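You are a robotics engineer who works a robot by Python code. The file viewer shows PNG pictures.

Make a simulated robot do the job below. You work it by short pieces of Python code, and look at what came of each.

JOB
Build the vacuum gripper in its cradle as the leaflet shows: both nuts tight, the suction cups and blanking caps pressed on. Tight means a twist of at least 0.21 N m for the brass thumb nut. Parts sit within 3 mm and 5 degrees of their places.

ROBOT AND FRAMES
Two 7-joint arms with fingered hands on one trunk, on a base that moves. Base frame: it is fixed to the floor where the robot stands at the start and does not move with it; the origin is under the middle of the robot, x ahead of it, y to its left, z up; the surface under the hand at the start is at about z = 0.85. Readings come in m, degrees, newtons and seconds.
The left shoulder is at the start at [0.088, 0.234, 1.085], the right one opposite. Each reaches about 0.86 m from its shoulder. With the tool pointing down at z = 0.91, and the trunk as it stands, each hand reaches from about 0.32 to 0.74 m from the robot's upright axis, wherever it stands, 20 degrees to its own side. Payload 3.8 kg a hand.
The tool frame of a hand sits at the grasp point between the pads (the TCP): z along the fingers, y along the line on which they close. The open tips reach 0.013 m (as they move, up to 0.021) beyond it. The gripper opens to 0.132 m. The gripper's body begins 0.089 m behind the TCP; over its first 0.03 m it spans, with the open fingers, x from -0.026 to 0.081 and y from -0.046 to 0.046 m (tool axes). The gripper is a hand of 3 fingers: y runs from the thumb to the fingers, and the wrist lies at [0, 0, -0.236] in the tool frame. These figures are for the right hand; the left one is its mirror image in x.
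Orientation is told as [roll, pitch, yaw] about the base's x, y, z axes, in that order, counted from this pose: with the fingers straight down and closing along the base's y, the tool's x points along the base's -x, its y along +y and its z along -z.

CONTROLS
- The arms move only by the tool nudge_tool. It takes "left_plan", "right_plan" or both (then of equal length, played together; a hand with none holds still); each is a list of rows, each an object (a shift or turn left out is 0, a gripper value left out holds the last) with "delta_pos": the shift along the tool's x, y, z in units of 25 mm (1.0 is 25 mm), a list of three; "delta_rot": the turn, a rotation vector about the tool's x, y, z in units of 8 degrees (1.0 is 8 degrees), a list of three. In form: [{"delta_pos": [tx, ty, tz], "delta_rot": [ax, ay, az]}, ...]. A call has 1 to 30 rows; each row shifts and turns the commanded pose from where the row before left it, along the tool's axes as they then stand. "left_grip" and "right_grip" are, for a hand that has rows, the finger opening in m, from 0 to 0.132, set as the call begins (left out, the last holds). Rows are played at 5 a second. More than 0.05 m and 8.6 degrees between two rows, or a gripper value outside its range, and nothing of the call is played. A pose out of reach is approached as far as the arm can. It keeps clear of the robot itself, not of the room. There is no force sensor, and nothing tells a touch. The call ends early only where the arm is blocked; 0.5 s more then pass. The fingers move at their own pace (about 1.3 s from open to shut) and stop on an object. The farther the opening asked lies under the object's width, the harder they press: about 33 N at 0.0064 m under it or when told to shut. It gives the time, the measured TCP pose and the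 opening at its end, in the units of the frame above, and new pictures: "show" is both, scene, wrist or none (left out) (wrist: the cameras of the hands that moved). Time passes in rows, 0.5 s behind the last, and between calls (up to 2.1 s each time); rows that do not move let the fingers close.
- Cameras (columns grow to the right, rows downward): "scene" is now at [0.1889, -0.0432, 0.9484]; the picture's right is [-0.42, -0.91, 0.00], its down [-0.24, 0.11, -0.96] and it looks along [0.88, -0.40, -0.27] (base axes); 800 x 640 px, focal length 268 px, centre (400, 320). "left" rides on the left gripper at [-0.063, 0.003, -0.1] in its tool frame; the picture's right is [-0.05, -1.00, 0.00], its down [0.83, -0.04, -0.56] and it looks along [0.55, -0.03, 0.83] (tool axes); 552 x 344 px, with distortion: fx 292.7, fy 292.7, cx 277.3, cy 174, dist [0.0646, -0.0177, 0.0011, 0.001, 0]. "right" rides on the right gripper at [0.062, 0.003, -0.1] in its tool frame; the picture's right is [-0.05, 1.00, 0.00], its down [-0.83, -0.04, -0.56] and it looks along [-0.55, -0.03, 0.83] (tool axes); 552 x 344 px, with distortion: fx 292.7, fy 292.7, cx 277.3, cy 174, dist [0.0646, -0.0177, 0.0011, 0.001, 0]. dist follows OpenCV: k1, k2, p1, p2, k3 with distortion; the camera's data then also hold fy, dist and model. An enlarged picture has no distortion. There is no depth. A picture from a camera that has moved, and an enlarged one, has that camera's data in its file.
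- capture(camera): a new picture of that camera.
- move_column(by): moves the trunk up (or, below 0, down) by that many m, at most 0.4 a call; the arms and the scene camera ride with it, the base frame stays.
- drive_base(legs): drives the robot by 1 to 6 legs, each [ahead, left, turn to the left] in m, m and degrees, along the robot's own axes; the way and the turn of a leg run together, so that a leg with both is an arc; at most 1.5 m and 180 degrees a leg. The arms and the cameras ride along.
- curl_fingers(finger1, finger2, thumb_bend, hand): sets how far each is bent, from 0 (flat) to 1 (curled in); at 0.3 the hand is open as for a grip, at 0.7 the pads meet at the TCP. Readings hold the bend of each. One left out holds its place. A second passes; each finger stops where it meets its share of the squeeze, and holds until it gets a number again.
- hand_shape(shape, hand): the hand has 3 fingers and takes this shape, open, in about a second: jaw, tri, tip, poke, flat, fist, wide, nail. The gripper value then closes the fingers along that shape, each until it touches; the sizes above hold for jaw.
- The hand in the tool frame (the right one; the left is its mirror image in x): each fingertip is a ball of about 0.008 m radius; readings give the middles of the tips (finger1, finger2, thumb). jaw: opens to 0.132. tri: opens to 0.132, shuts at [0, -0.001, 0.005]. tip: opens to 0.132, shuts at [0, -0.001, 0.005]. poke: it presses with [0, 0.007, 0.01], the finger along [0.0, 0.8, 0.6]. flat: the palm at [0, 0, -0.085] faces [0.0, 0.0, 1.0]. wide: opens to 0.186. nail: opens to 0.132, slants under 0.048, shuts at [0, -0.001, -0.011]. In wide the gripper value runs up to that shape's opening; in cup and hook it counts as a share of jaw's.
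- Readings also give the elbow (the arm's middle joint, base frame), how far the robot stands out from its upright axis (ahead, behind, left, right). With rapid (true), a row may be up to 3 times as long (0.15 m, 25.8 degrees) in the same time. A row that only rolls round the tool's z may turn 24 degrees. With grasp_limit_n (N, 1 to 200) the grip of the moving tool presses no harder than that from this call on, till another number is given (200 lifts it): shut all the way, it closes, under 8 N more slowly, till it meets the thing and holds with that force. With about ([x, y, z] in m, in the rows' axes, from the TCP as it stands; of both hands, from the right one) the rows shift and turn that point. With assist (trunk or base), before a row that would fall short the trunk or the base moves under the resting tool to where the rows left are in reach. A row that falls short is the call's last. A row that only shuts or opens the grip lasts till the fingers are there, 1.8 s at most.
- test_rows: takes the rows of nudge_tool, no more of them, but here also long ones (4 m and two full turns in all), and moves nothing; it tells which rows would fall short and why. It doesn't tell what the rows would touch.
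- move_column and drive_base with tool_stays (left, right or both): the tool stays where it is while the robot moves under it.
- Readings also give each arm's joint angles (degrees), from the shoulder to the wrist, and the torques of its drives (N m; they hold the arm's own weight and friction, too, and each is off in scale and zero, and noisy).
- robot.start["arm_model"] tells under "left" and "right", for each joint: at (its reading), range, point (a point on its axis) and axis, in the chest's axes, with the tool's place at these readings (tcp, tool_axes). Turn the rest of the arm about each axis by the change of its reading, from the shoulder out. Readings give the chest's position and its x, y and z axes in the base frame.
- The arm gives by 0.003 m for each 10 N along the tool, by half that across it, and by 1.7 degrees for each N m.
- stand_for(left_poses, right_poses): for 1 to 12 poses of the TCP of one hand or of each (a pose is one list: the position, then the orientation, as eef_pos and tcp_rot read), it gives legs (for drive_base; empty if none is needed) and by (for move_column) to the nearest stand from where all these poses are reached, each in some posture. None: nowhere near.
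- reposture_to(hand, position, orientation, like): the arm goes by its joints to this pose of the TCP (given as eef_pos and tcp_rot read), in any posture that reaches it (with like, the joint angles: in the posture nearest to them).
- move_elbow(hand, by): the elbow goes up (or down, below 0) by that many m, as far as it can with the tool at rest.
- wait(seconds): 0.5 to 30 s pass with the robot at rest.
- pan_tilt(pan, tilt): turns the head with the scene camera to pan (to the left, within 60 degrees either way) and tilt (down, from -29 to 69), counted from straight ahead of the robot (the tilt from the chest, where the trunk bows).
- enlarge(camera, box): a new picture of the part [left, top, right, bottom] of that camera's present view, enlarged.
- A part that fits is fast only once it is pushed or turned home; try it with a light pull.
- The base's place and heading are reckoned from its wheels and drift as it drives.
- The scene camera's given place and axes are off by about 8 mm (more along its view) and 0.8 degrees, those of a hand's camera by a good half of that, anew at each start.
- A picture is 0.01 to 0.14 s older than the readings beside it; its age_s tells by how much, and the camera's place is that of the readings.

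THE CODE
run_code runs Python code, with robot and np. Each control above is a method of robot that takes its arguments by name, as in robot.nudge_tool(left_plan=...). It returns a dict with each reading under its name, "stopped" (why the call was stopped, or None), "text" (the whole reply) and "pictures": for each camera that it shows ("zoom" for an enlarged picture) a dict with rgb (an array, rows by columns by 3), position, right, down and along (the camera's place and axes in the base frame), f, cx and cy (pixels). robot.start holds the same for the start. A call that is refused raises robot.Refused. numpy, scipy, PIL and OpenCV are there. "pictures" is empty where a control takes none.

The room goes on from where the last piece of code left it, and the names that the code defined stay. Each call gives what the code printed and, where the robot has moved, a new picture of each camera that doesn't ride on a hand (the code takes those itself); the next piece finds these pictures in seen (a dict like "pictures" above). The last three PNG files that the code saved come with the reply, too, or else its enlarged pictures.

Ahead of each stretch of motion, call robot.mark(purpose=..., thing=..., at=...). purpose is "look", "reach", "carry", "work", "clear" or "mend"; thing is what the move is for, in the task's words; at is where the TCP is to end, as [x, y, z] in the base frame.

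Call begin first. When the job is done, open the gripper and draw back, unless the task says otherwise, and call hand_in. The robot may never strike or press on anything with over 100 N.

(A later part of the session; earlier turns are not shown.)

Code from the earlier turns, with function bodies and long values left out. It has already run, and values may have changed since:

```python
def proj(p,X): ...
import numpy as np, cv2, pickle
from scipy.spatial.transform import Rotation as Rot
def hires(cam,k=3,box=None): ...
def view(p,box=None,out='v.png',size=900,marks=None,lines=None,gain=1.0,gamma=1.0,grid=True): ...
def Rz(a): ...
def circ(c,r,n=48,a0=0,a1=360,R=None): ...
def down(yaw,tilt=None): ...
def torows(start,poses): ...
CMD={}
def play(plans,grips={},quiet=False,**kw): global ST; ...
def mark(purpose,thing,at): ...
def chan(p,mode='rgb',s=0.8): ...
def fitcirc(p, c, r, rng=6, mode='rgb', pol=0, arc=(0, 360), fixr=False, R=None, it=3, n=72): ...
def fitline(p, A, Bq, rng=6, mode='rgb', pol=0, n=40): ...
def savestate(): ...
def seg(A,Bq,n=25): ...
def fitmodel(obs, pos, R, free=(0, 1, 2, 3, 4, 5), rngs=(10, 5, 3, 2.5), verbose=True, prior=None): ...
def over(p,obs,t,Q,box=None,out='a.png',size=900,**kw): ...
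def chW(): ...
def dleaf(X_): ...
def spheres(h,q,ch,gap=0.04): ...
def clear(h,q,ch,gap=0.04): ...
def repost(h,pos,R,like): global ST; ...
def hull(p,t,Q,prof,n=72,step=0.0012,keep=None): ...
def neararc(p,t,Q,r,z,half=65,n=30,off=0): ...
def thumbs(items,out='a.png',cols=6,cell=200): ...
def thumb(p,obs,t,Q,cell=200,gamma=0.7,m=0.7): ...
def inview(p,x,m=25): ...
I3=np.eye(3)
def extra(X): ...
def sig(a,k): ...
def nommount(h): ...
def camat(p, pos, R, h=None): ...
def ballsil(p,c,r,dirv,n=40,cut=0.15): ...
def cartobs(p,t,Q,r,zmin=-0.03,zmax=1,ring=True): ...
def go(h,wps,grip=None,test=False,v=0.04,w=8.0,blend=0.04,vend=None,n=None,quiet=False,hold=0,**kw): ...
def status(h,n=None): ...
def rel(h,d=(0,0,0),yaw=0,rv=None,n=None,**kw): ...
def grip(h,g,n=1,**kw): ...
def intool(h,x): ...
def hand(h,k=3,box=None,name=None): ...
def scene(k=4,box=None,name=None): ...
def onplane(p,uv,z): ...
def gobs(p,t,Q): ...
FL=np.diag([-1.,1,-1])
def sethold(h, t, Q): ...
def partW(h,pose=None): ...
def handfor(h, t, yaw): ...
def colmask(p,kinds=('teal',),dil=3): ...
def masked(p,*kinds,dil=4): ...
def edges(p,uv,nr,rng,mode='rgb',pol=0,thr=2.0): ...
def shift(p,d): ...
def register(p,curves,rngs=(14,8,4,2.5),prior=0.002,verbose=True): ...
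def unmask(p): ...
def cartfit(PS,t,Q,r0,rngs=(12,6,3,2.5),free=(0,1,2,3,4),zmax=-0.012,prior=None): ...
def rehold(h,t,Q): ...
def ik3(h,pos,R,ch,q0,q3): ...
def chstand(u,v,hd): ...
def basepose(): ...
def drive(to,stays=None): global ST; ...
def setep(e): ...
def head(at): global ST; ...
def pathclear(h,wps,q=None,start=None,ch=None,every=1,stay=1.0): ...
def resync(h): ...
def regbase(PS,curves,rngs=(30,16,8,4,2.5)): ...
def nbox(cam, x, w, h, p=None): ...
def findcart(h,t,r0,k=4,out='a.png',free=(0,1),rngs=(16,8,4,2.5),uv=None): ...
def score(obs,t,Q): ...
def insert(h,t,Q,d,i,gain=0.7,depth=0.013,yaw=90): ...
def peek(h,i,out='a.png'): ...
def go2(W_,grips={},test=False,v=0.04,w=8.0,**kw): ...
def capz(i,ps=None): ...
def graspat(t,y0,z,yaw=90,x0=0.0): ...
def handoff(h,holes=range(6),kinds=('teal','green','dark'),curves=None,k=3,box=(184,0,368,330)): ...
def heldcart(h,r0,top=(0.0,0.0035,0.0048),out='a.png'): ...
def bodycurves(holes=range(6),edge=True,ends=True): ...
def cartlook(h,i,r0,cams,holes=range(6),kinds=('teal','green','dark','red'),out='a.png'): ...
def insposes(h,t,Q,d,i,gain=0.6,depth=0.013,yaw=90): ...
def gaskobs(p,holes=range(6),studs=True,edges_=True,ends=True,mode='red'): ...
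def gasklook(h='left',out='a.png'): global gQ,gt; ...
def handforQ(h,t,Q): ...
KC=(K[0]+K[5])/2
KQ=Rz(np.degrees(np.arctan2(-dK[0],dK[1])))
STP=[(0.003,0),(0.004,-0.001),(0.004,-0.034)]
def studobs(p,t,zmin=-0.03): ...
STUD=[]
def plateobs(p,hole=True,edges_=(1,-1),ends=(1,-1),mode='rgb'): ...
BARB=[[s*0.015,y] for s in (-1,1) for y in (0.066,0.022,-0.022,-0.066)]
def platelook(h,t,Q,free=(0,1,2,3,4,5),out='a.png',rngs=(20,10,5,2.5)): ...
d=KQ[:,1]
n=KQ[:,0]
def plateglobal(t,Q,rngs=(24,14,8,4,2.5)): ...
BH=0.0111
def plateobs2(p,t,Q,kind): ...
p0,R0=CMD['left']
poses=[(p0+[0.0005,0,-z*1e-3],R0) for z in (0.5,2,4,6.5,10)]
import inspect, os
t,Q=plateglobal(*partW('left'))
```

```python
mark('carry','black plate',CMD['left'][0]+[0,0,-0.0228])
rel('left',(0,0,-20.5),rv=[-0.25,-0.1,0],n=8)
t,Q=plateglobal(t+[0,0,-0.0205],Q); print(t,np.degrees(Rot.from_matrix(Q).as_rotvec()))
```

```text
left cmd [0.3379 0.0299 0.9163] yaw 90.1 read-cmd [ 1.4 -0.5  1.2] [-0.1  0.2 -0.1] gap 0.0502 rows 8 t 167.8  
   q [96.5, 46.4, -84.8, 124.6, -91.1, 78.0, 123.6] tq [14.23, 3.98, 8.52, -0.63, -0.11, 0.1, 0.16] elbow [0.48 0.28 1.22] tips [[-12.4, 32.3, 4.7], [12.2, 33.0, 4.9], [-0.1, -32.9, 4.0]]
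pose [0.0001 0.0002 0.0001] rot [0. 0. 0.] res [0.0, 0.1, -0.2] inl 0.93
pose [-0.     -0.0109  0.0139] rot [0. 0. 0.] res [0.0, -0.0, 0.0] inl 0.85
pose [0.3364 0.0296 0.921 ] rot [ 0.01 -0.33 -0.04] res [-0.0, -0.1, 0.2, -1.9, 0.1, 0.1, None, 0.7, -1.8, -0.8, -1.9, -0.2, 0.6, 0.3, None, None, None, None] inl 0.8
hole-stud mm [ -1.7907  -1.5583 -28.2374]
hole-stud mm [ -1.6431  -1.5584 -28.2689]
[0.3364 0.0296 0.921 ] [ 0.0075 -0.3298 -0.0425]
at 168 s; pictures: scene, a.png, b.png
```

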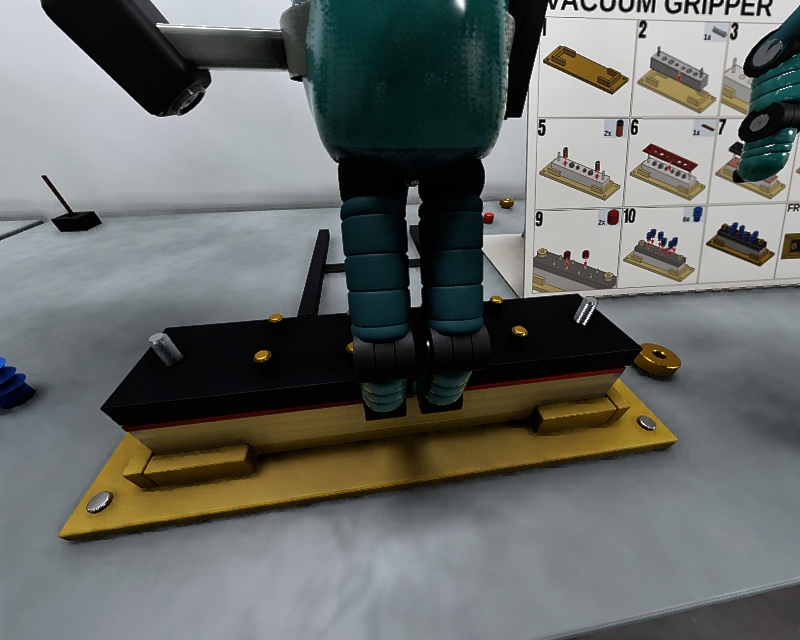

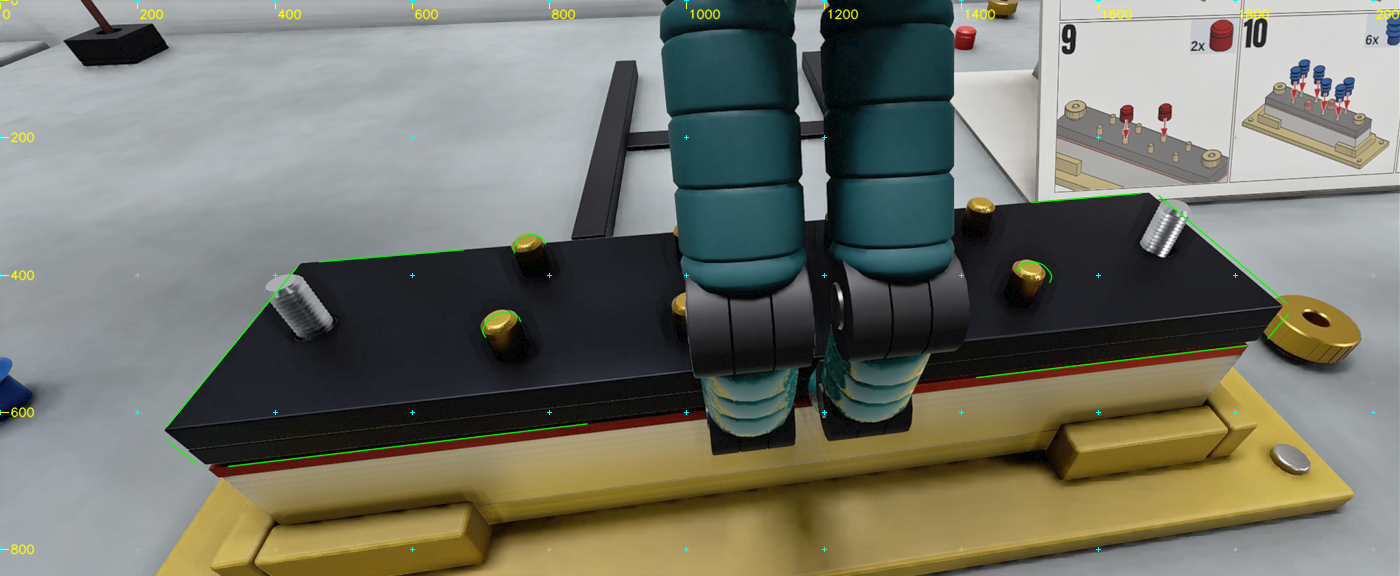

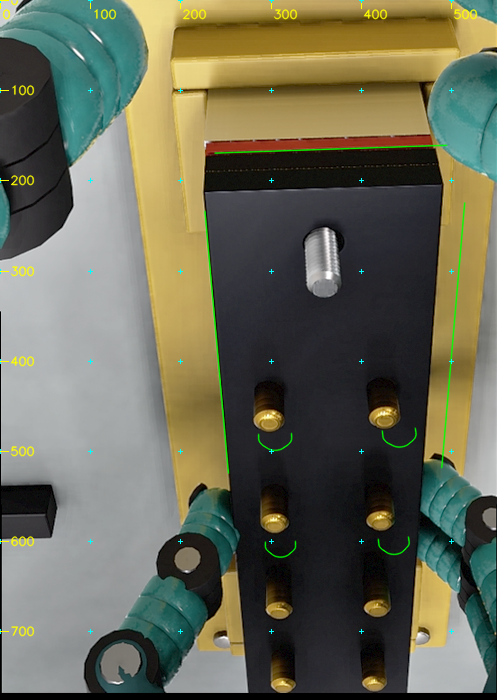

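```python
rel('left',(0,0,-3.2),n=3)
ps=scene(3,[20,200,700,480]); view(ps,None,'a.png',1500,gamma=0.6)
pr=hand('right',4,[207,150,345,344]); view(pr,None,'b.png',700,gamma=0.6)
```

```text
left cmd [0.3379 0.0299 0.9131] yaw 90.1 read-cmd [ 0.1 -0.6  2.5] [-0.1  0.2 -0. ] gap 0.0502 rows 3 t 169.0  
   q [96.2, 46.3, -85.0, 124.5, -91.5, 77.9, 123.6] tq [13.23, 3.69, 7.61, -0.86, -0.28, -0.01, 0.05] elbow [0.48 0.29 1.22] tips [[-12.4, 32.3, 4.7], [12.2, 33.0, 4.9], [-0.1, -32.9, 4.0]]
at 169 s; pictures: scene, a.png, b.png
```

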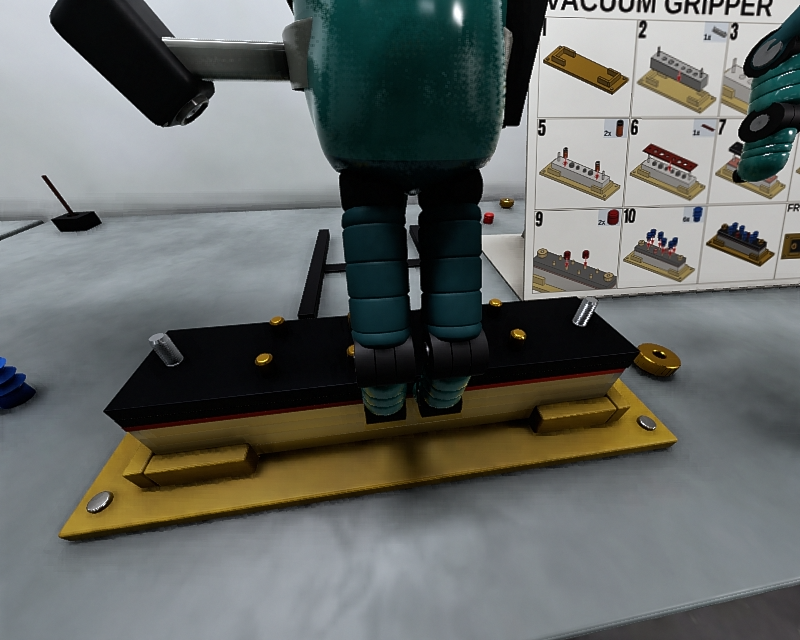

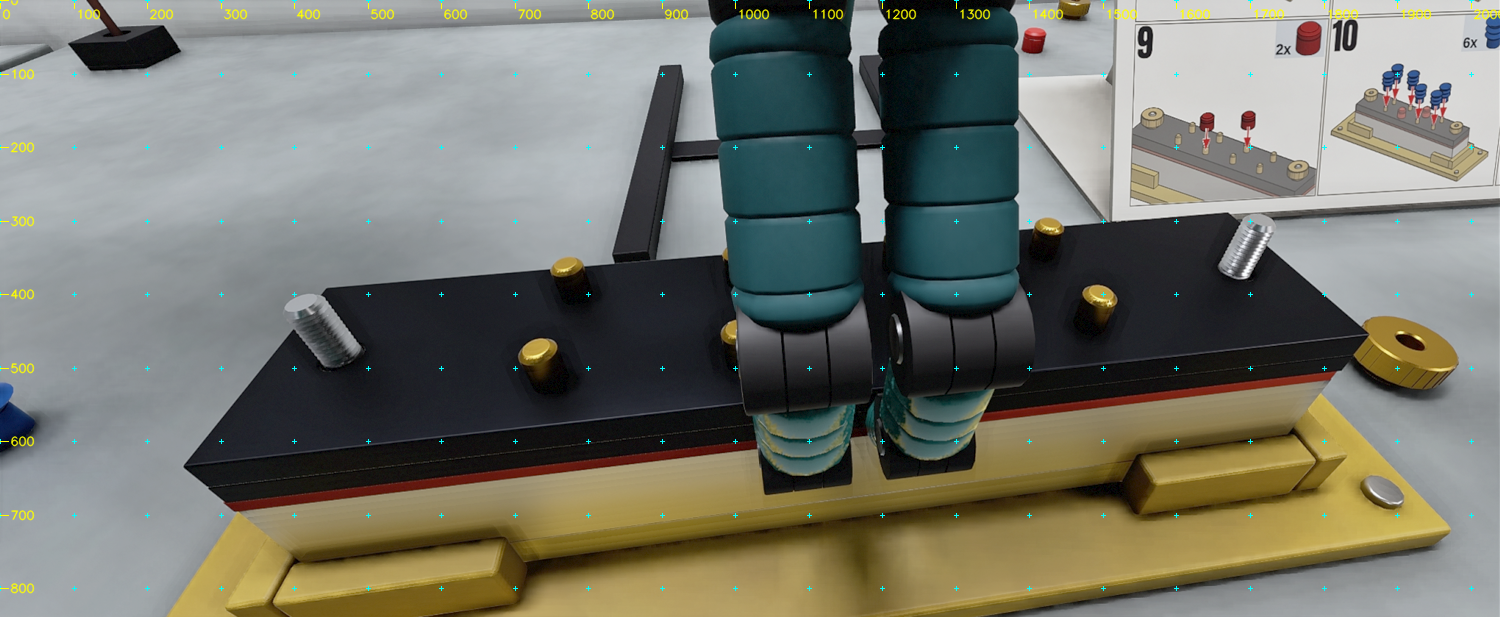

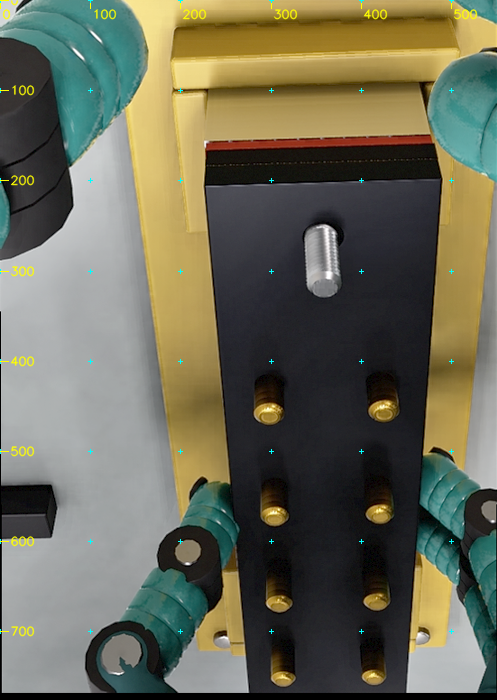

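```python
p0=CMD['left'][0]; tgt=np.array([0.44,0.2,1.02])
go('left',[(p0+[0,0,0.065],None,0.03),(tgt,down(60))],test=True)
mark('clear','black plate',tgt)
grip('left',0.072)
go('left',[(p0+[0,0,0.065],None,0.03),(tgt,down(60))])
ps=scene(3,[20,200,700,480],name='S28'); view(ps,None,'a.png',1500,gamma=0.6); print(ps['position'],ps['along'])
```

```text
10 rows: every row is in reach
left cmd [0.3379 0.0299 0.9131] yaw 90.1 read-cmd [ 0.5 -1.   1.3] [-0.1  0.2 -0. ] gap 0.0707 rows None t 170.2  
   q [96.1, 46.2, -85.1, 124.5, -91.6, 77.8, 123.6] tq [12.68, 3.59, 6.85, -0.42, -0.07, 0.19, 0.16] elbow [0.48 0.29 1.22] tips [[-12.1, 43.2, 4.8], [12.8, 43.9, 5.0], [-1.1, -45.0, 3.8]]
left cmd [0.44 0.2  1.02] yaw 60.0 read-cmd [ 0.6 -0.1  1.5] [-0.2  0.  -0.1] gap 0.071 rows 10 t 172.6  
   q [95.4, 88.2, -74.3, 130.8, -75.0, 84.7, 58.7] tq [8.76, 2.83, 6.75, -2.44, -0.21, 0.23, 0.11] elbow [0.41 0.5  1.28] tips [[-12.2, 44.3, 4.3], [12.8, 43.9, 5.0], [-1.1, -45.0, 3.8]]
[0.2245 0.0437 1.0248] [ 0.7692 -0.1098 -0.6295]
at 173 s; pictures: scene, a.png
```

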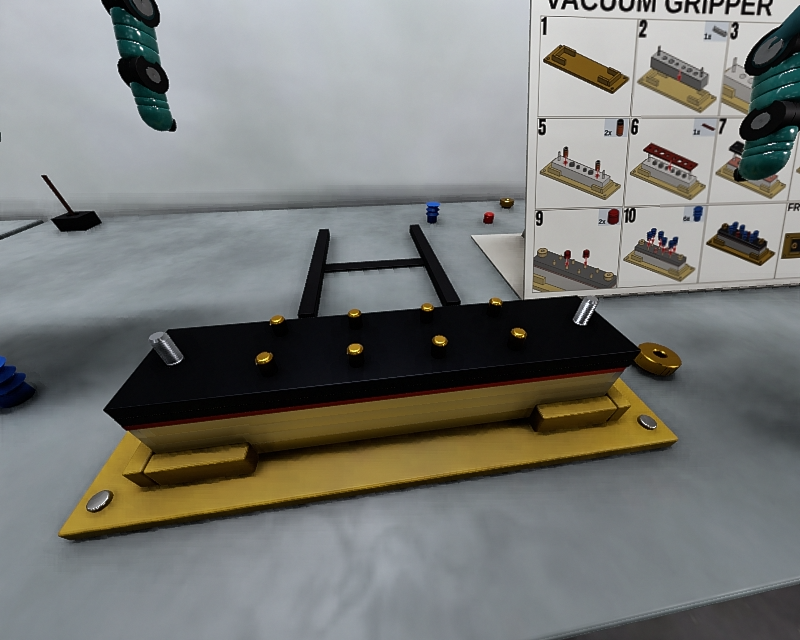

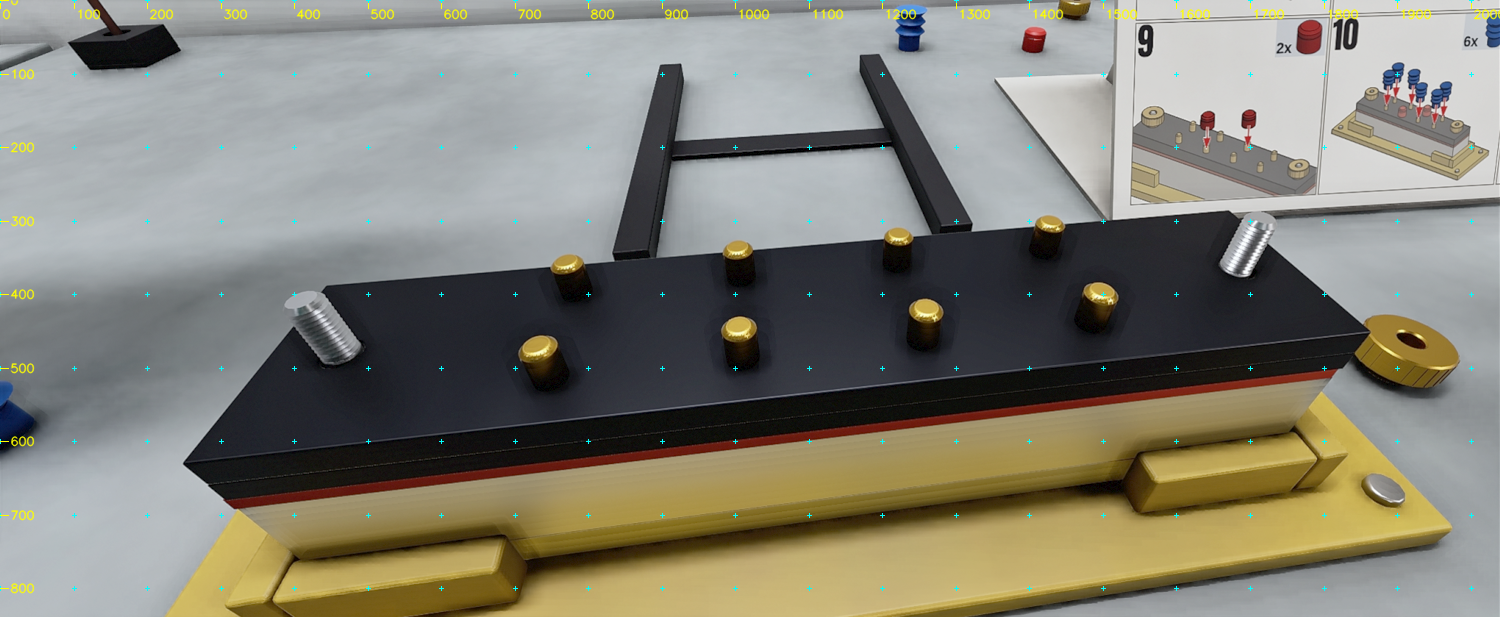

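```python
z=scene(6,[530,200,800,295]); view(z,None,'c.png',1500,gamma=0.8,grid=False)
pr=hand('right',4,[170,110,380,344],name='H28R')
t0=KC+[0,0,0.0176]; Q0=KQ if np.ndim(KQ)==2 else Rz(KQ)
def barbobs(p,t,Q,bs=None,zmin=-0.003):
    o=[]
    for b in (BARB if bs is None else bs):
        c=np.r_[b,BH]; o+=[(p,k+c,'yellow') for k in hull(p,t+Q@c,Q,[(0.0026,0),(0.004,-0.0015),(0.004,-0.011)],n=36,keep=lambda A:A[:,2]>zmin)]
    return o
sc=lambda p:[(p,seg([0.028,0.11,0],[0.028,-0.11,0],80))]+[(p,seg([-0.026,0.135,0],[0.015,0.135,0],25)),(p,seg([-0.02,-0.135,0],[0.0,-0.135,0],25)),(p,seg([-0.028,0.13,-0.014],[-0.028,-0.13,-0.014],80))]
prm=masked(pr,'teal')
o1=sc(ps)+barbobs(ps,t0,Q0); o2=[(prm,seg([s*0.028,-0.13,0],[s*0.028,0.13,0],80)) for s in (1,-1)]+[(prm,seg([-0.026,-0.135,-0.014],[0.026,-0.135,-0.014],25))]+barbobs(prm,t0,Q0)
ta,Qa=fitmodel(o1,t0,Q0,free=(0,1,2,5),rngs=(6,3,2.5)); tb,Qb=fitmodel(o2,t0,Q0,free=(0,1,2,5),rngs=(8,4,2.5))
over(ps,o1,ta,Qa,[200,250,1950,750],'a.png',1500,gamma=0.6); over(prm,o2,tb,Qb,[0,0,840,936],'b.png',900,gamma=0.6)
for p in (ps,prm):
    for s in STUD:
        if inview(p,s): fitmodel(studobs(p,s,-0.013),s,I3,free=(0,1),rngs=(6,3,2.5))
print(t0,STUD)
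```

```text
pose [0.3382 0.0307 0.918 ] rot [ 0.    0.   -0.08] res [1.4, -0.1, -0.2, -0.2, -0.4, 0.2, -0.2, -0.4, -0.1, 0.0, -0.1, 0.0] inl 0.68
pose [0.3382 0.0313 0.9166] rot [ 0.    0.   -0.04] res [-0.4, 0.4, 0.0, -0.7, -0.3, 0.3, 0.7, -0.8, -0.6, -0.1, 0.5] inl 0.93
pose [0.3387 0.1492 0.9352] rot [0. 0. 0.] res [0.2] inl 0.85
pose [ 0.3384 -0.0872  0.9352] rot [0. 0. 0.] res [0.1] inl 0.81
pose [ 0.3387 -0.0881  0.9352] rot [0. 0. 0.] res [0.4] inl 0.6
[0.3382 0.0311 0.9183] [array([0.3383, 0.1491, 0.9352]), array([ 0.338 , -0.0869,  0.9352])]
at 173 s; pictures: c.png, a.png, b.png
```

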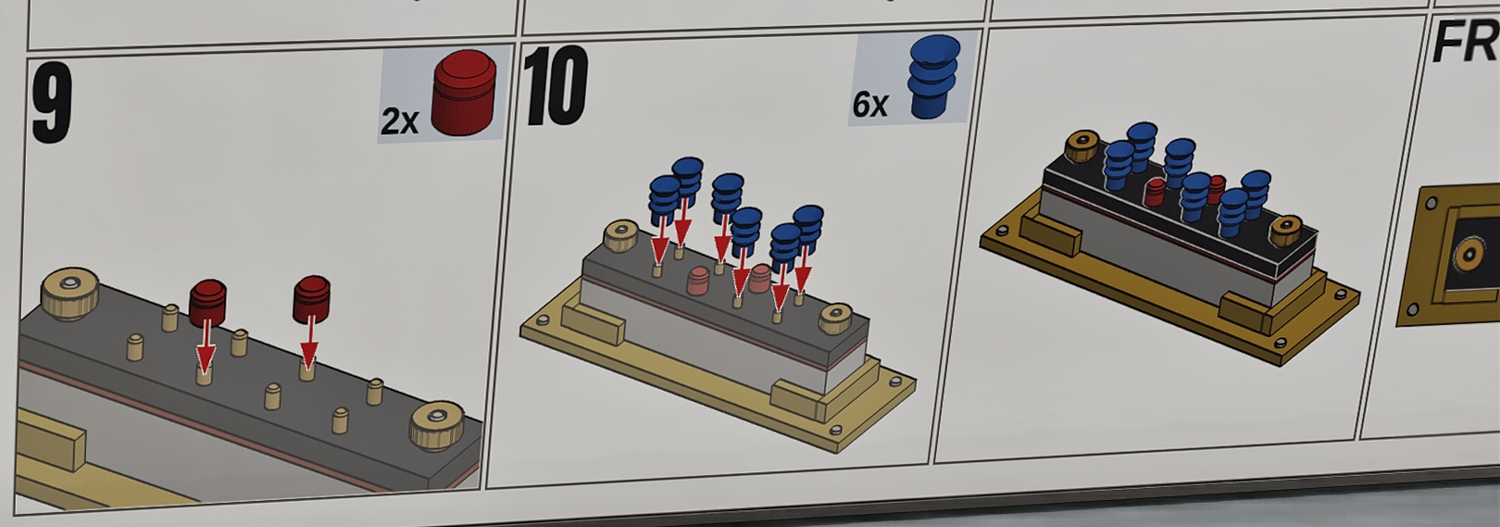

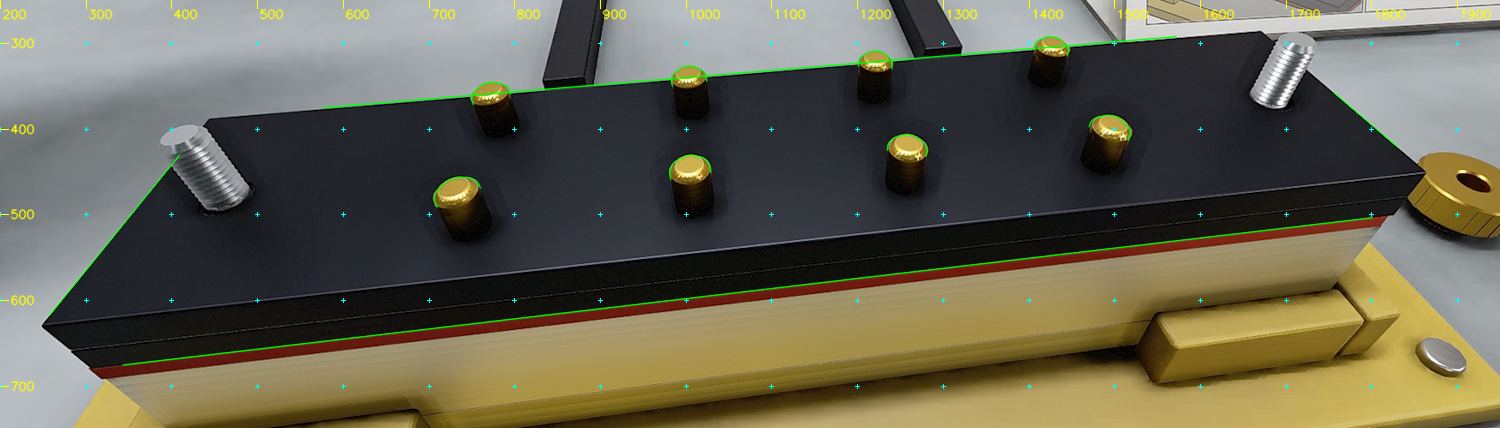

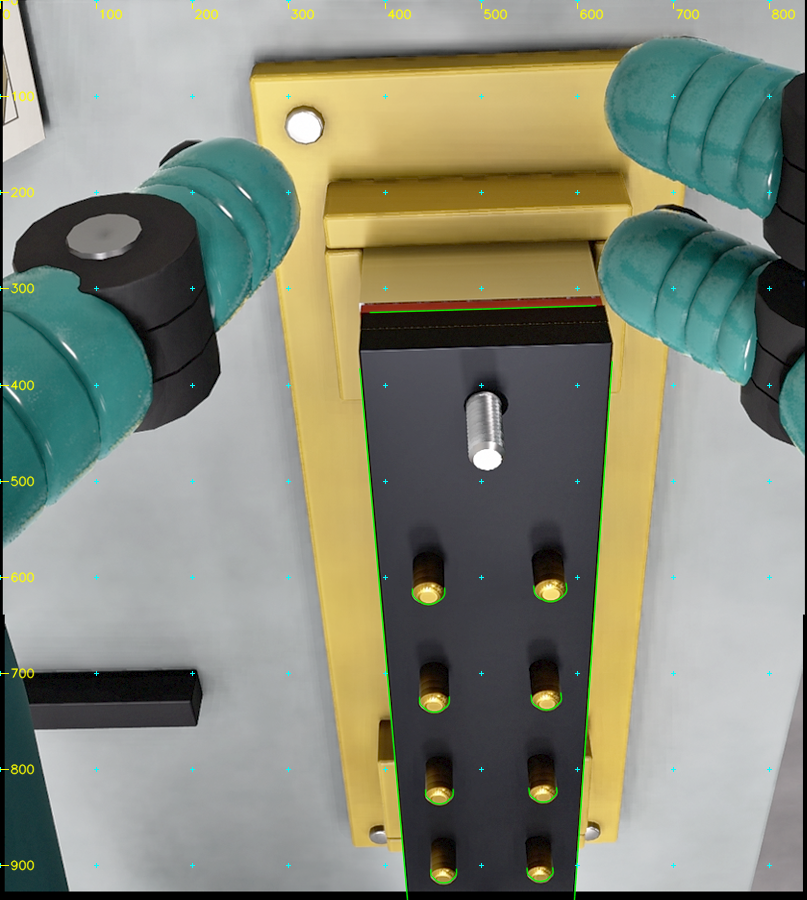

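```python
code='''
PT=np.array([0.3382,0.0309,0.918]); PQ=Rz(-0.07)
STUD=[np.array([0.3385,0.1491,0.9353]),np.array([0.3382,-0.087,0.9353])]
BW=[PT+PQ@np.r_[b,BH] for b in BARB]
BPF=[(0.0026,0),(0.004,-0.0015),(0.004,-0.011)]
def platecurves(p,barbs=range(8),studs=(0,1),edge=True):
    c=[]; rel_=PQ.T@(p['position']-PT)
    if edge:
        for s in (1,-1):
            zz=-0.014 if s*rel_[0]>0.028 else 0
            c.append(PT+seg([s*0.028,-0.132,zz],[s*0.028,0.132,zz],110)@PQ.T)
            zz=-0.014 if s*rel_[1]>0.135 else 0
            c.append(PT+seg([-0.026,s*0.135,zz],[0.026,s*0.135,zz],30)@PQ.T)
    for i in barbs: c+=[(k+BW[i],'yellow') for k in hull(p,BW[i],I3,BPF,n=36,step=0.0007,keep=lambda A:A[:,2]>-0.003)]
    for i in studs: c+=[k+STUD[i] for k in hull(p,STUD[i],I3,STP,keep=lambda A:A[:,2]>-0.013)]
    return [k for k in c if np.all(((k[0] if isinstance(k,tuple) else k)-p['position'])@p['along']>0.01)]
NUTP=[(0.013,0),(0.014,-0.001),(0.014,-0.009),(0.013,-0.01)]
def nutobs(p,t,Q,bore=True,mode='yellow'):
    o=[(p,c,mode) for c in hull(p,t,Q,NUTP)]
    if bore: o.append((p,circ([0,0,0],RB,36)))
    return o
RB=0.0046
'''
open('lib29.py','w').write(code); exec(code)
tn=np.array([0.3453,-0.187,0.8669])
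pr=hand('right',4,nbox('right',tn,138,110)); prs=shift(pr,np.array([0,-0.0004,0.0014]))
psn=scene(6,nbox('scene',tn,133,106))
obs=nutobs(prs,tn,I3)+nutobs(psn,tn,I3)
tn,Qn=fitmodel(obs,tn,I3,free=(0,1,2),rngs=(10,5,2.5))
thumbs([thumb(p,obs,tn,Qn,600) for p in (prs,psn)],'a.png',cell=600)
for p in (prs,psn): print(fitcirc(p,tn,0.0046,rng=5))
pk=graspat(tn,0.0023,0.8665,yaw=180)
w=[(pk+[0,0,0.02],down(180)),(pk,down(180)),(pk+[0,0,0.1],down(215)),(STUD[1]+[0,0,0.025],down(265)),(STUD[1],down(265)),(STUD[1],down(180)),(STUD[1],down(90)),(STUD[1],down(0)),(STUD[1],down(-15))]
for k in (5,7,8,9): go('right',w[:k],test=True)
```

```text
pose [ 0.3458 -0.1879  0.8661] rot [0. 0. 0.] res [0.3, 1.0, -0.0, 1.4] inl 0.57
(array([ 0.3462, -0.1877,  0.8661]), np.float64(0.004864652986013404), (0.06, 1.0))
(array([ 0.3457, -0.1877,  0.8661]), np.float64(0.004952143455912356), (0.13, 0.92))
26 rows: every row is in reach
48 rows: every row is in reach
59 rows: every row is in reach
61 rows: every row is in reach
at 173 s; pictures: scene, a.png
```

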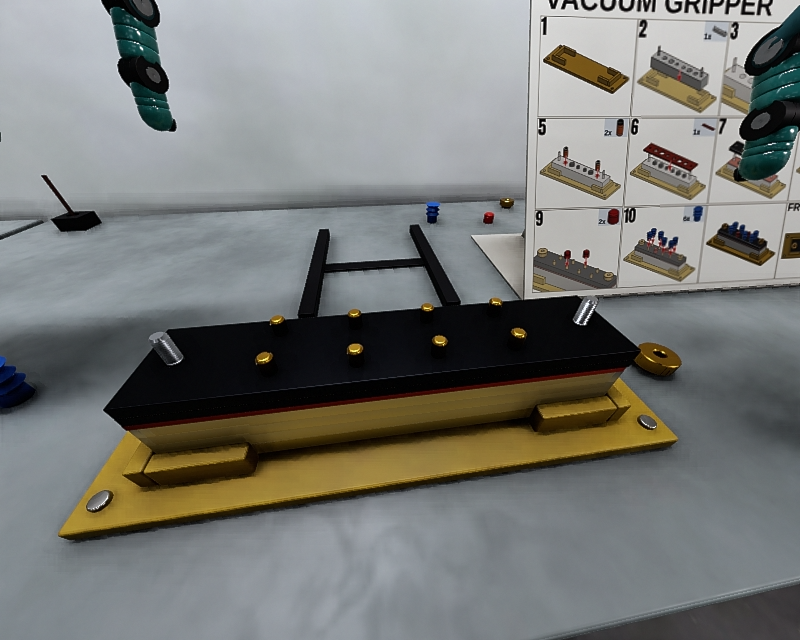

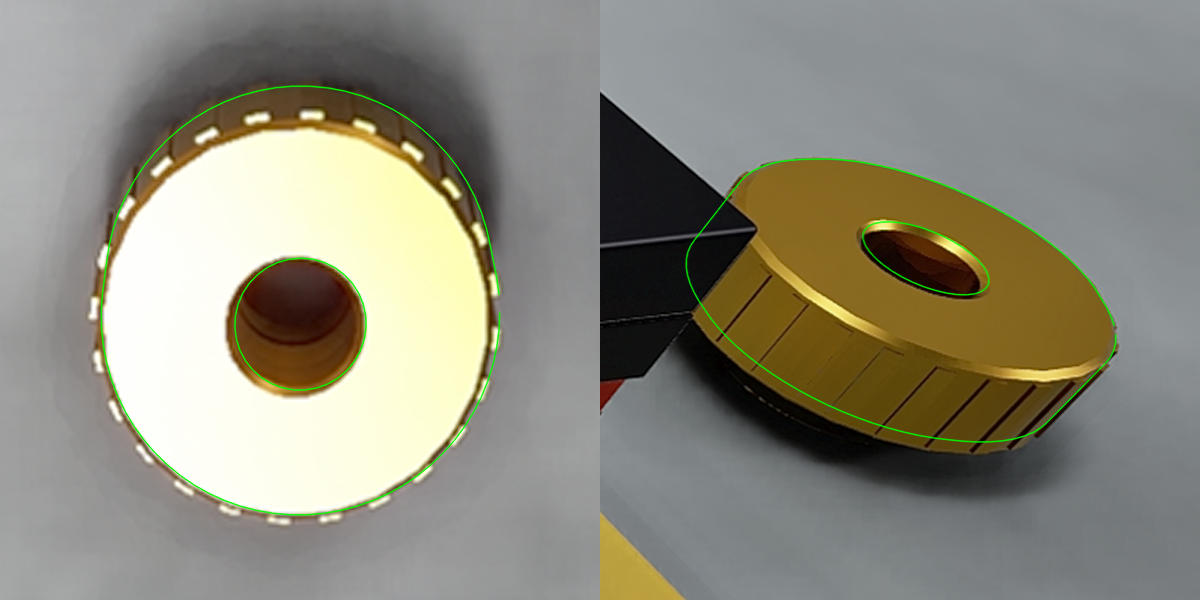

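```python
print(fitcirc(prs,tn,0.0134,rng=5,mode='grey',pol=-1)); print(fitcirc(psn,tn,0.0134,rng=5))
RB=0.0049; NUTP=[(0.0134,0),(0.0142,-0.0008),(0.0142,-0.0102),(0.0134,-0.011)]
obs=nutobs(prs,tn,I3)+nutobs(psn,tn,I3)
tn,Qn=fitmodel(obs,tn,I3,free=(0,1,2),rngs=(6,4,2.5))
pk=graspat(tn,0.0023,0.866,yaw=180)
mark('reach','brass thumb nut',pk)
go('right',[(pk+[0,0,0.022],down(180))],grip=0.04)
pr=hand('right',4,nbox('right',tn,200,160),name='H29R')
obs=nutobs(masked(pr,'teal'),tn,I3)
t1,_=fitmodel(obs,tn,I3,free=(0,1,2),rngs=(16,8,4,2.5)); print(intool('right',t1)*1e3)
over(obs[0][0],obs,t1,I3,[0,0,800,640],'a.png',900,gamma=0.7)
```

```text
(array([ 0.3462, -0.1878,  0.8661]), np.float64(0.01337832962065643), (0.09, 1.0))
(array([ 0.3457, -0.1876,  0.8661]), np.float64(0.013307768239835604), (0.27, 0.89))
pose [ 0.346  -0.1878  0.866 ] rot [0. 0. 0.] res [0.8, -0.1, 0.5, -0.0] inl 0.62
right cmd [ 0.346  -0.1855  0.888 ] yaw 180.0 read-cmd [ 0.7 -0.7  0.6] [-0.3  0.2  0.1] gap 0.0377 rows 14 t 175.7  
   q [86.7, 53.7, -80.6, 109.3, -93.8, 79.2, -41.5] tq [18.1, 6.13, 8.85, -0.21, -0.12, 0.02, -0.03] elbow [ 0.13 -0.38  1.18] tips [[12.1, 27.7, 6.2], [-11.6, 27.8, 4.9], [0.8, -29.9, 4.3]]
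pose [ 0.3448 -0.1871  0.8652] rot [0. 0. 0.] res [0.1, 0.9] inl 0.6
[-1.1273  1.6741 22.7619]
at 176 s; pictures: scene, a.png
```

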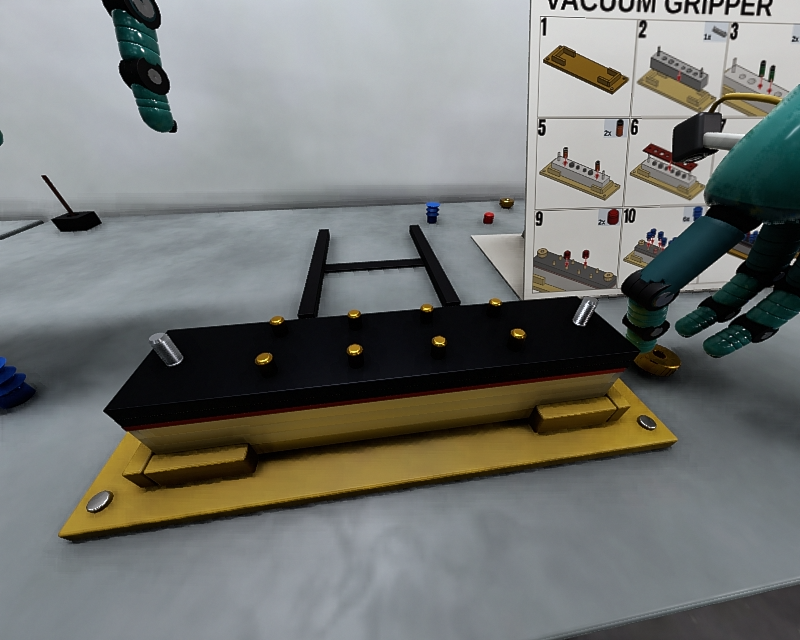

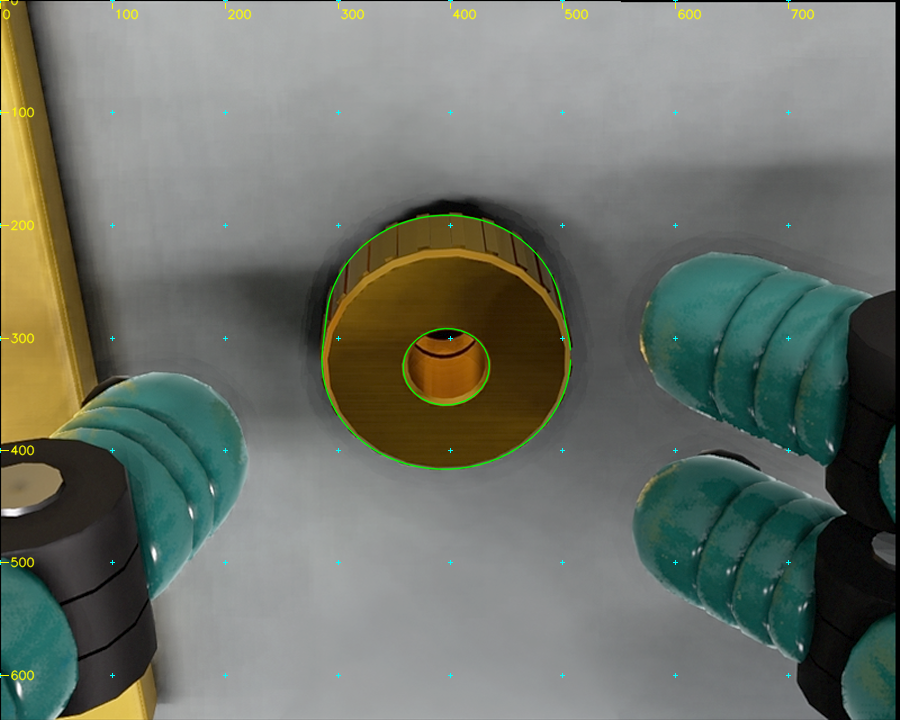

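```python
R=CMD['right'][1]; dd=R@np.array([-0.8,-0.4,21.4])
rel('right',dd,n=4)
grip('right',0.0,grasp_limit_n=12)
code='''
def nutobs(p,t,Q,bore=True,mode='rgb',top=True):
    o=[(p,c,mode) for c in hull(p,t,Q,NUTP)]
    if bore: o.append((p,circ([0,0,0],RB,40)))
    if top: o.append((p,neararc(p,t,Q,0.0134,0,half=70,n=40)))
    return o
RB=0.0049; NUTP=[(0.0134,0),(0.0142,-0.0008),(0.0142,-0.0102),(0.0134,-0.011)]
def heldnut(h,top=(0.0,0.0023,-0.0014),out='a.png',free=(0,1,2,3,4)):
    z=hires(h,4,[207,105,345,225]); pt=masked(camat(z,np.zeros(3),FL),'teal',dil=3); pt['own']=True
    t=np.array(top); Q=I3
    t,Q=fitmodel(nutobs(pt,t,Q,top=False),t,Q,free=(0,1,2),rngs=(14,8,4),verbose=False)
    obs=nutobs(pt,t,Q); t,Q=fitmodel(obs,t,Q,free=free,rngs=(3,2.5)); print('lean',np.degrees(Q[:2,2]).round(2))
    view(pt,[80,0,480,400],out,700,lines=[proj(pt,t+o[1]@Q.T) for o in obs],gamma=0.6); sethold(h,t,Q); return pt
'''
open('lib30.py','w').write(code); exec(code)
pt=heldnut('right')
```

```text
right cmd [ 0.3452 -0.1851  0.8666] yaw 180.0 read-cmd [ 0.9 -1.5  1.3] [-0.3  0.2  0. ] gap 0.0377 rows 4 t 176.9  
   q [84.9, 52.6, -81.6, 108.7, -96.1, 77.7, -41.0] tq [17.41, 6.61, 8.4, 0.24, -0.12, -0.08, 0.02] elbow [ 0.13 -0.39  1.17] tips [[12.1, 27.7, 6.2], [-11.6, 27.8, 4.9], [0.8, -29.9, 4.3]]
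right cmd [ 0.3452 -0.1851  0.8666] yaw 180.0 read-cmd [ 0.8 -1.6  1.3] [-0.3  0.2  0. ] gap 0.0195 rows None t 178.2  
   q [84.8, 52.7, -81.6, 108.7, -96.2, 77.7, -41.0] tq [18.02, 5.76, 8.71, 0.04, -0.04, 0.06, -0.06] elbow [ 0.13 -0.39  1.17] tips [[11.6, 19.2, 5.0], [-12.1, 17.0, 5.1], [-0.4, -18.4, 4.0]]
pose [-0.0003  0.0027 -0.0013] rot [-0.99 -0.27  0.  ] res [0.3, 0.4, 0.2] inl 0.57
lean [-0.27  0.99]
at 178 s; pictures: scene, a.png
```

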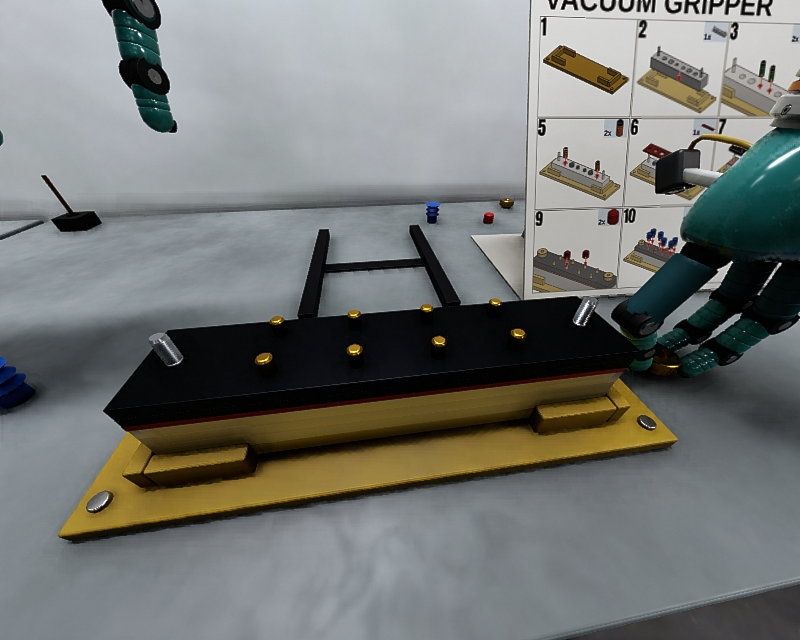

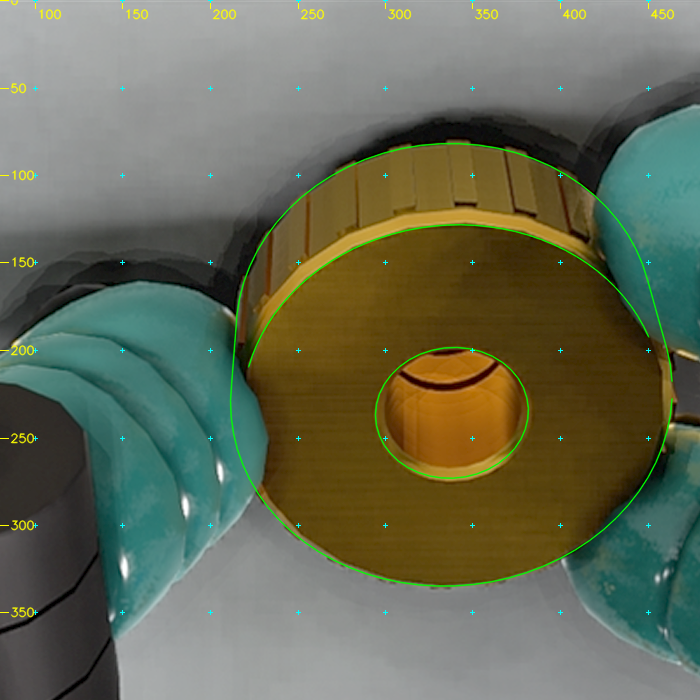

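```python
t,Q=fitmodel(nutobs(pt,np.array([-0.0003,0.0027,-0.0013]),I3),[-0.0003,0.0027,-0.0013],I3,free=(0,1,2),rngs=(3,2.5)); sethold('right',t,I3)
NH=0.015
pos,R=handfor('right',STUD[1]+[0,0,NH+0.004-0.0008],270)
p0=CMD['right'][0]
mark('carry','brass thumb nut',pos-[0,0,0.02])
go('right',[(p0+[0,0,0.1],down(215),0.04),(pos+[0,0,0.014],down(262),0.012),(pos,R)])
pt=heldnut('right',out=None)
ph=hand('right',4,[170,20,382,250],name='H30R'); ps=scene(6,nbox('scene',STUD[1]+[0,0,0.005],133,106),name='S30')
t,Q=partW('right')
for p,o in ((ph,'a.png'),(ps,'b.png')):
    cv=platecurves(p); view(p,None,o,900,gamma=0.6,lines=[proj(p,c[0] if isinstance(c,tuple) else c) for c in cv]+[(proj(p,t+k[1]@Q.T),(255,0,255)) for k in nutobs(p,t,Q)])
```

```text
pose [-0.0003  0.0028 -0.0013] rot [0. 0. 0.] res [0.3, 0.6, 0.5] inl 0.51
right cmd [ 0.3354 -0.0873  0.9548] yaw -90.0 read-cmd [0.8 0.2 0.6] [ 0.  -0.2  0.2] gap 0.0192 rows 14 t 181.3  
   q [95.3, 44.5, -76.2, 114.8, -87.7, 85.4, -115.5] tq [18.2, 5.96, 8.52, -0.29, -0.03, -0.07, -0.03] elbow [ 0.18 -0.34  1.21] tips [[11.6, 19.2, 5.0], [-12.1, 17.0, 5.1], [-0.4, -18.4, 4.0]]
pose [-0.0006  0.0028 -0.0007] rot [0.22 0.37 0.  ] res [0.2, 0.3, 0.1] inl 0.66
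lean [ 0.37 -0.22]
at 181 s; pictures: scene, a.png, b.png
```

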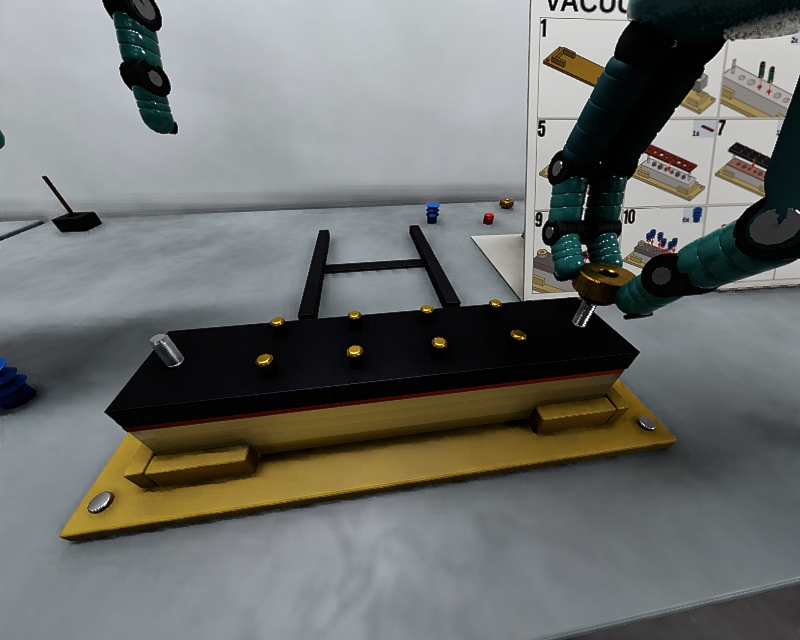

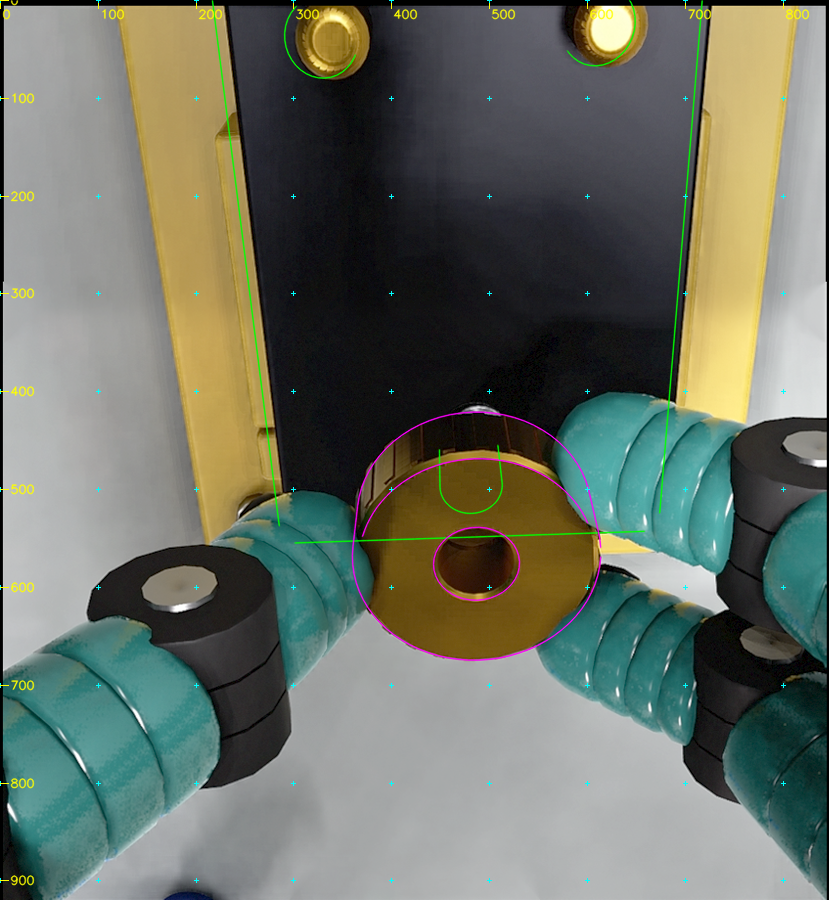

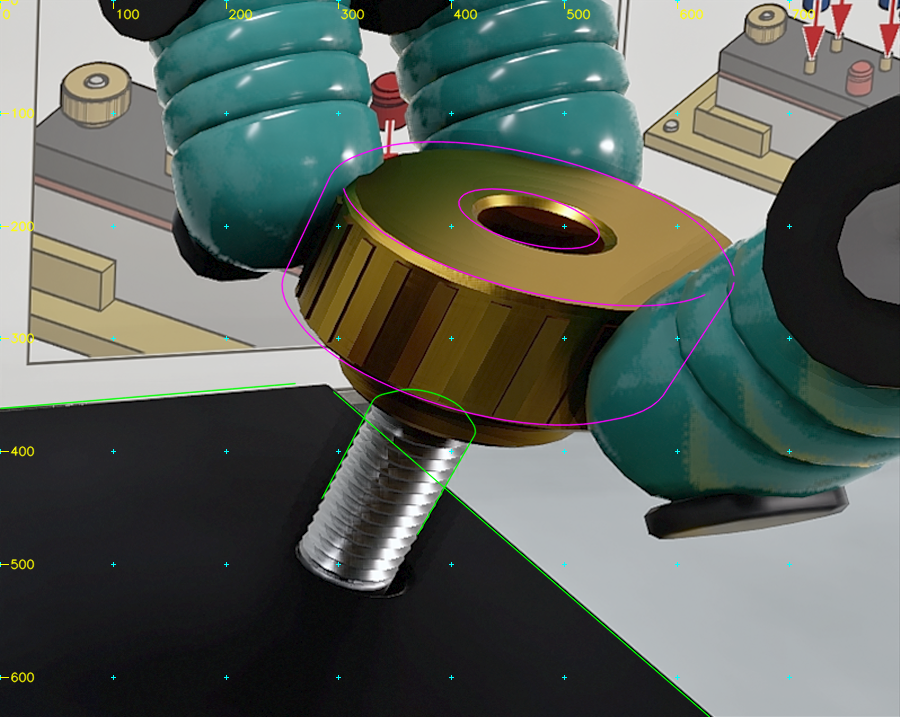

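```python
code='''
def reg(p,kinds=('teal',),extra=None,barbs=range(8),studs=(0,1),own=False,verbose=True,edge=True):
    q=masked(p,*kinds)
    if extra is not None:
        m=np.zeros(q['mask'].shape,np.uint8)
        for e in extra: cv2.fillConvexPoly(m,cv2.convexHull(proj(p,e).astype(np.int32)),1)
        q['mask']=q['mask']|(cv2.dilate(m,np.ones((21,21),np.uint8))>0)
    q=register(q,platecurves(p,barbs,studs,edge),prior=0.0004 if p['cam']=='scene' else 0.002,rngs=(7,4,2.5) if p['cam']=='scene' else (22,12,6,3,2.5),verbose=verbose)
    return masked(q,'teal')
def solid(t,Q,prof): return t+np.vstack([circ([0,0,z],r,36) for r,z in prof])@Q.T
def nutlook(h,i,out='a.png',RC=0.0105):
    t,Q=partW(h); ex=[solid(t,Q,NUTP+[(RC,-0.015)])]
    ph=hand(h,4,[170,0,382,250]); ps=scene(6,nbox('scene',STUD[i]+[0,0,0.0],150,120))
    a=reg(ph,extra=ex,studs=()); b=reg(ps,extra=ex); d=a['position']-ph['position']; print('hand off aim',(d*1e3).round(2))
    ta,_=fitmodel(nutobs(a,t+d,Q),t+d,Q,free=(0,1,2),rngs=(6,3,2.5),verbose=False)
    tb,_=fitmodel(nutobs(b,t+d,Q),t+d,Q,free=(0,1,2),rngs=(12,6,3,2.5),verbose=False)
    obs=nutobs(a,ta,Q)+nutobs(b,tb,Q); t,Q=fitmodel(obs,(ta+tb)/2,Q,free=(0,1,2,3,4),rngs=(6,3,2.5),prior=[.002,.002,.002,.005,.005,.005])
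    f=lambda x:((x-STUD[i])*1e3).round(2)
    print('top-stud: hand',f(ta),'scene',f(tb),'both',f(t),'bottom',f(t+Q@[0,0,-0.015]),'lean',np.degrees(Q[:2,2]).round(2))
    ims=[]
    for p in (a,b):
        H,W=p['rgb'].shape[:2]; m=min(H,W); c=proj(p,t-[0,0,0.01]); c=np.clip(c,m/2,[W-m/2,H-m/2])
        ims.append(view(p,[*(c-m/2),*(c+m/2)],None,650,gamma=0.6,grid=False,lines=[proj(p,c[0] if isinstance(c,tuple) else c) for c in platecurves(p)]+[(proj(p,t+k[1]@Q.T),(255,0,255)) for k in obs if k[0] is p]+[(proj(p,t+neararc(p,t,Q,RC,-0.015,80)@Q.T),(255,255,0))]))
    thumbs(ims,out,cell=650); return t,Q
'''
open('lib31.py','w').write(code); exec(code)
t,Q=nutlook('right',1)
```

```text
pose [ 0.0012 -0.0002 -0.0002] rot [0. 0. 0.] res [-0.4, None, -0.1, None, None, None, None, -0.2, None, None, None, -1.4] inl 0.76
pose [ 0.0007 -0.0011 -0.0006] rot [0. 0. 0.] res [-2.1, None, None, 0.1, None, None, None, 0.3, None, None, None, None, None, 1.0] inl 0.6
hand off aim [-1.17  0.21  0.22]
pose [ 0.3364 -0.086   0.9547] rot [ -0.31   0.22 -90.  ] res [1.2, -1.1, 0.3, 0.1, 0.4, -0.1] inl 0.59
top-stud: hand [-1.14  0.56 19.08] scene [-2.4   1.67 19.83] both [-1.75  0.96 19.41] bottom [-1.84  0.94  4.41] lean [0.34 0.06]
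at 181 s; pictures: a.png
```

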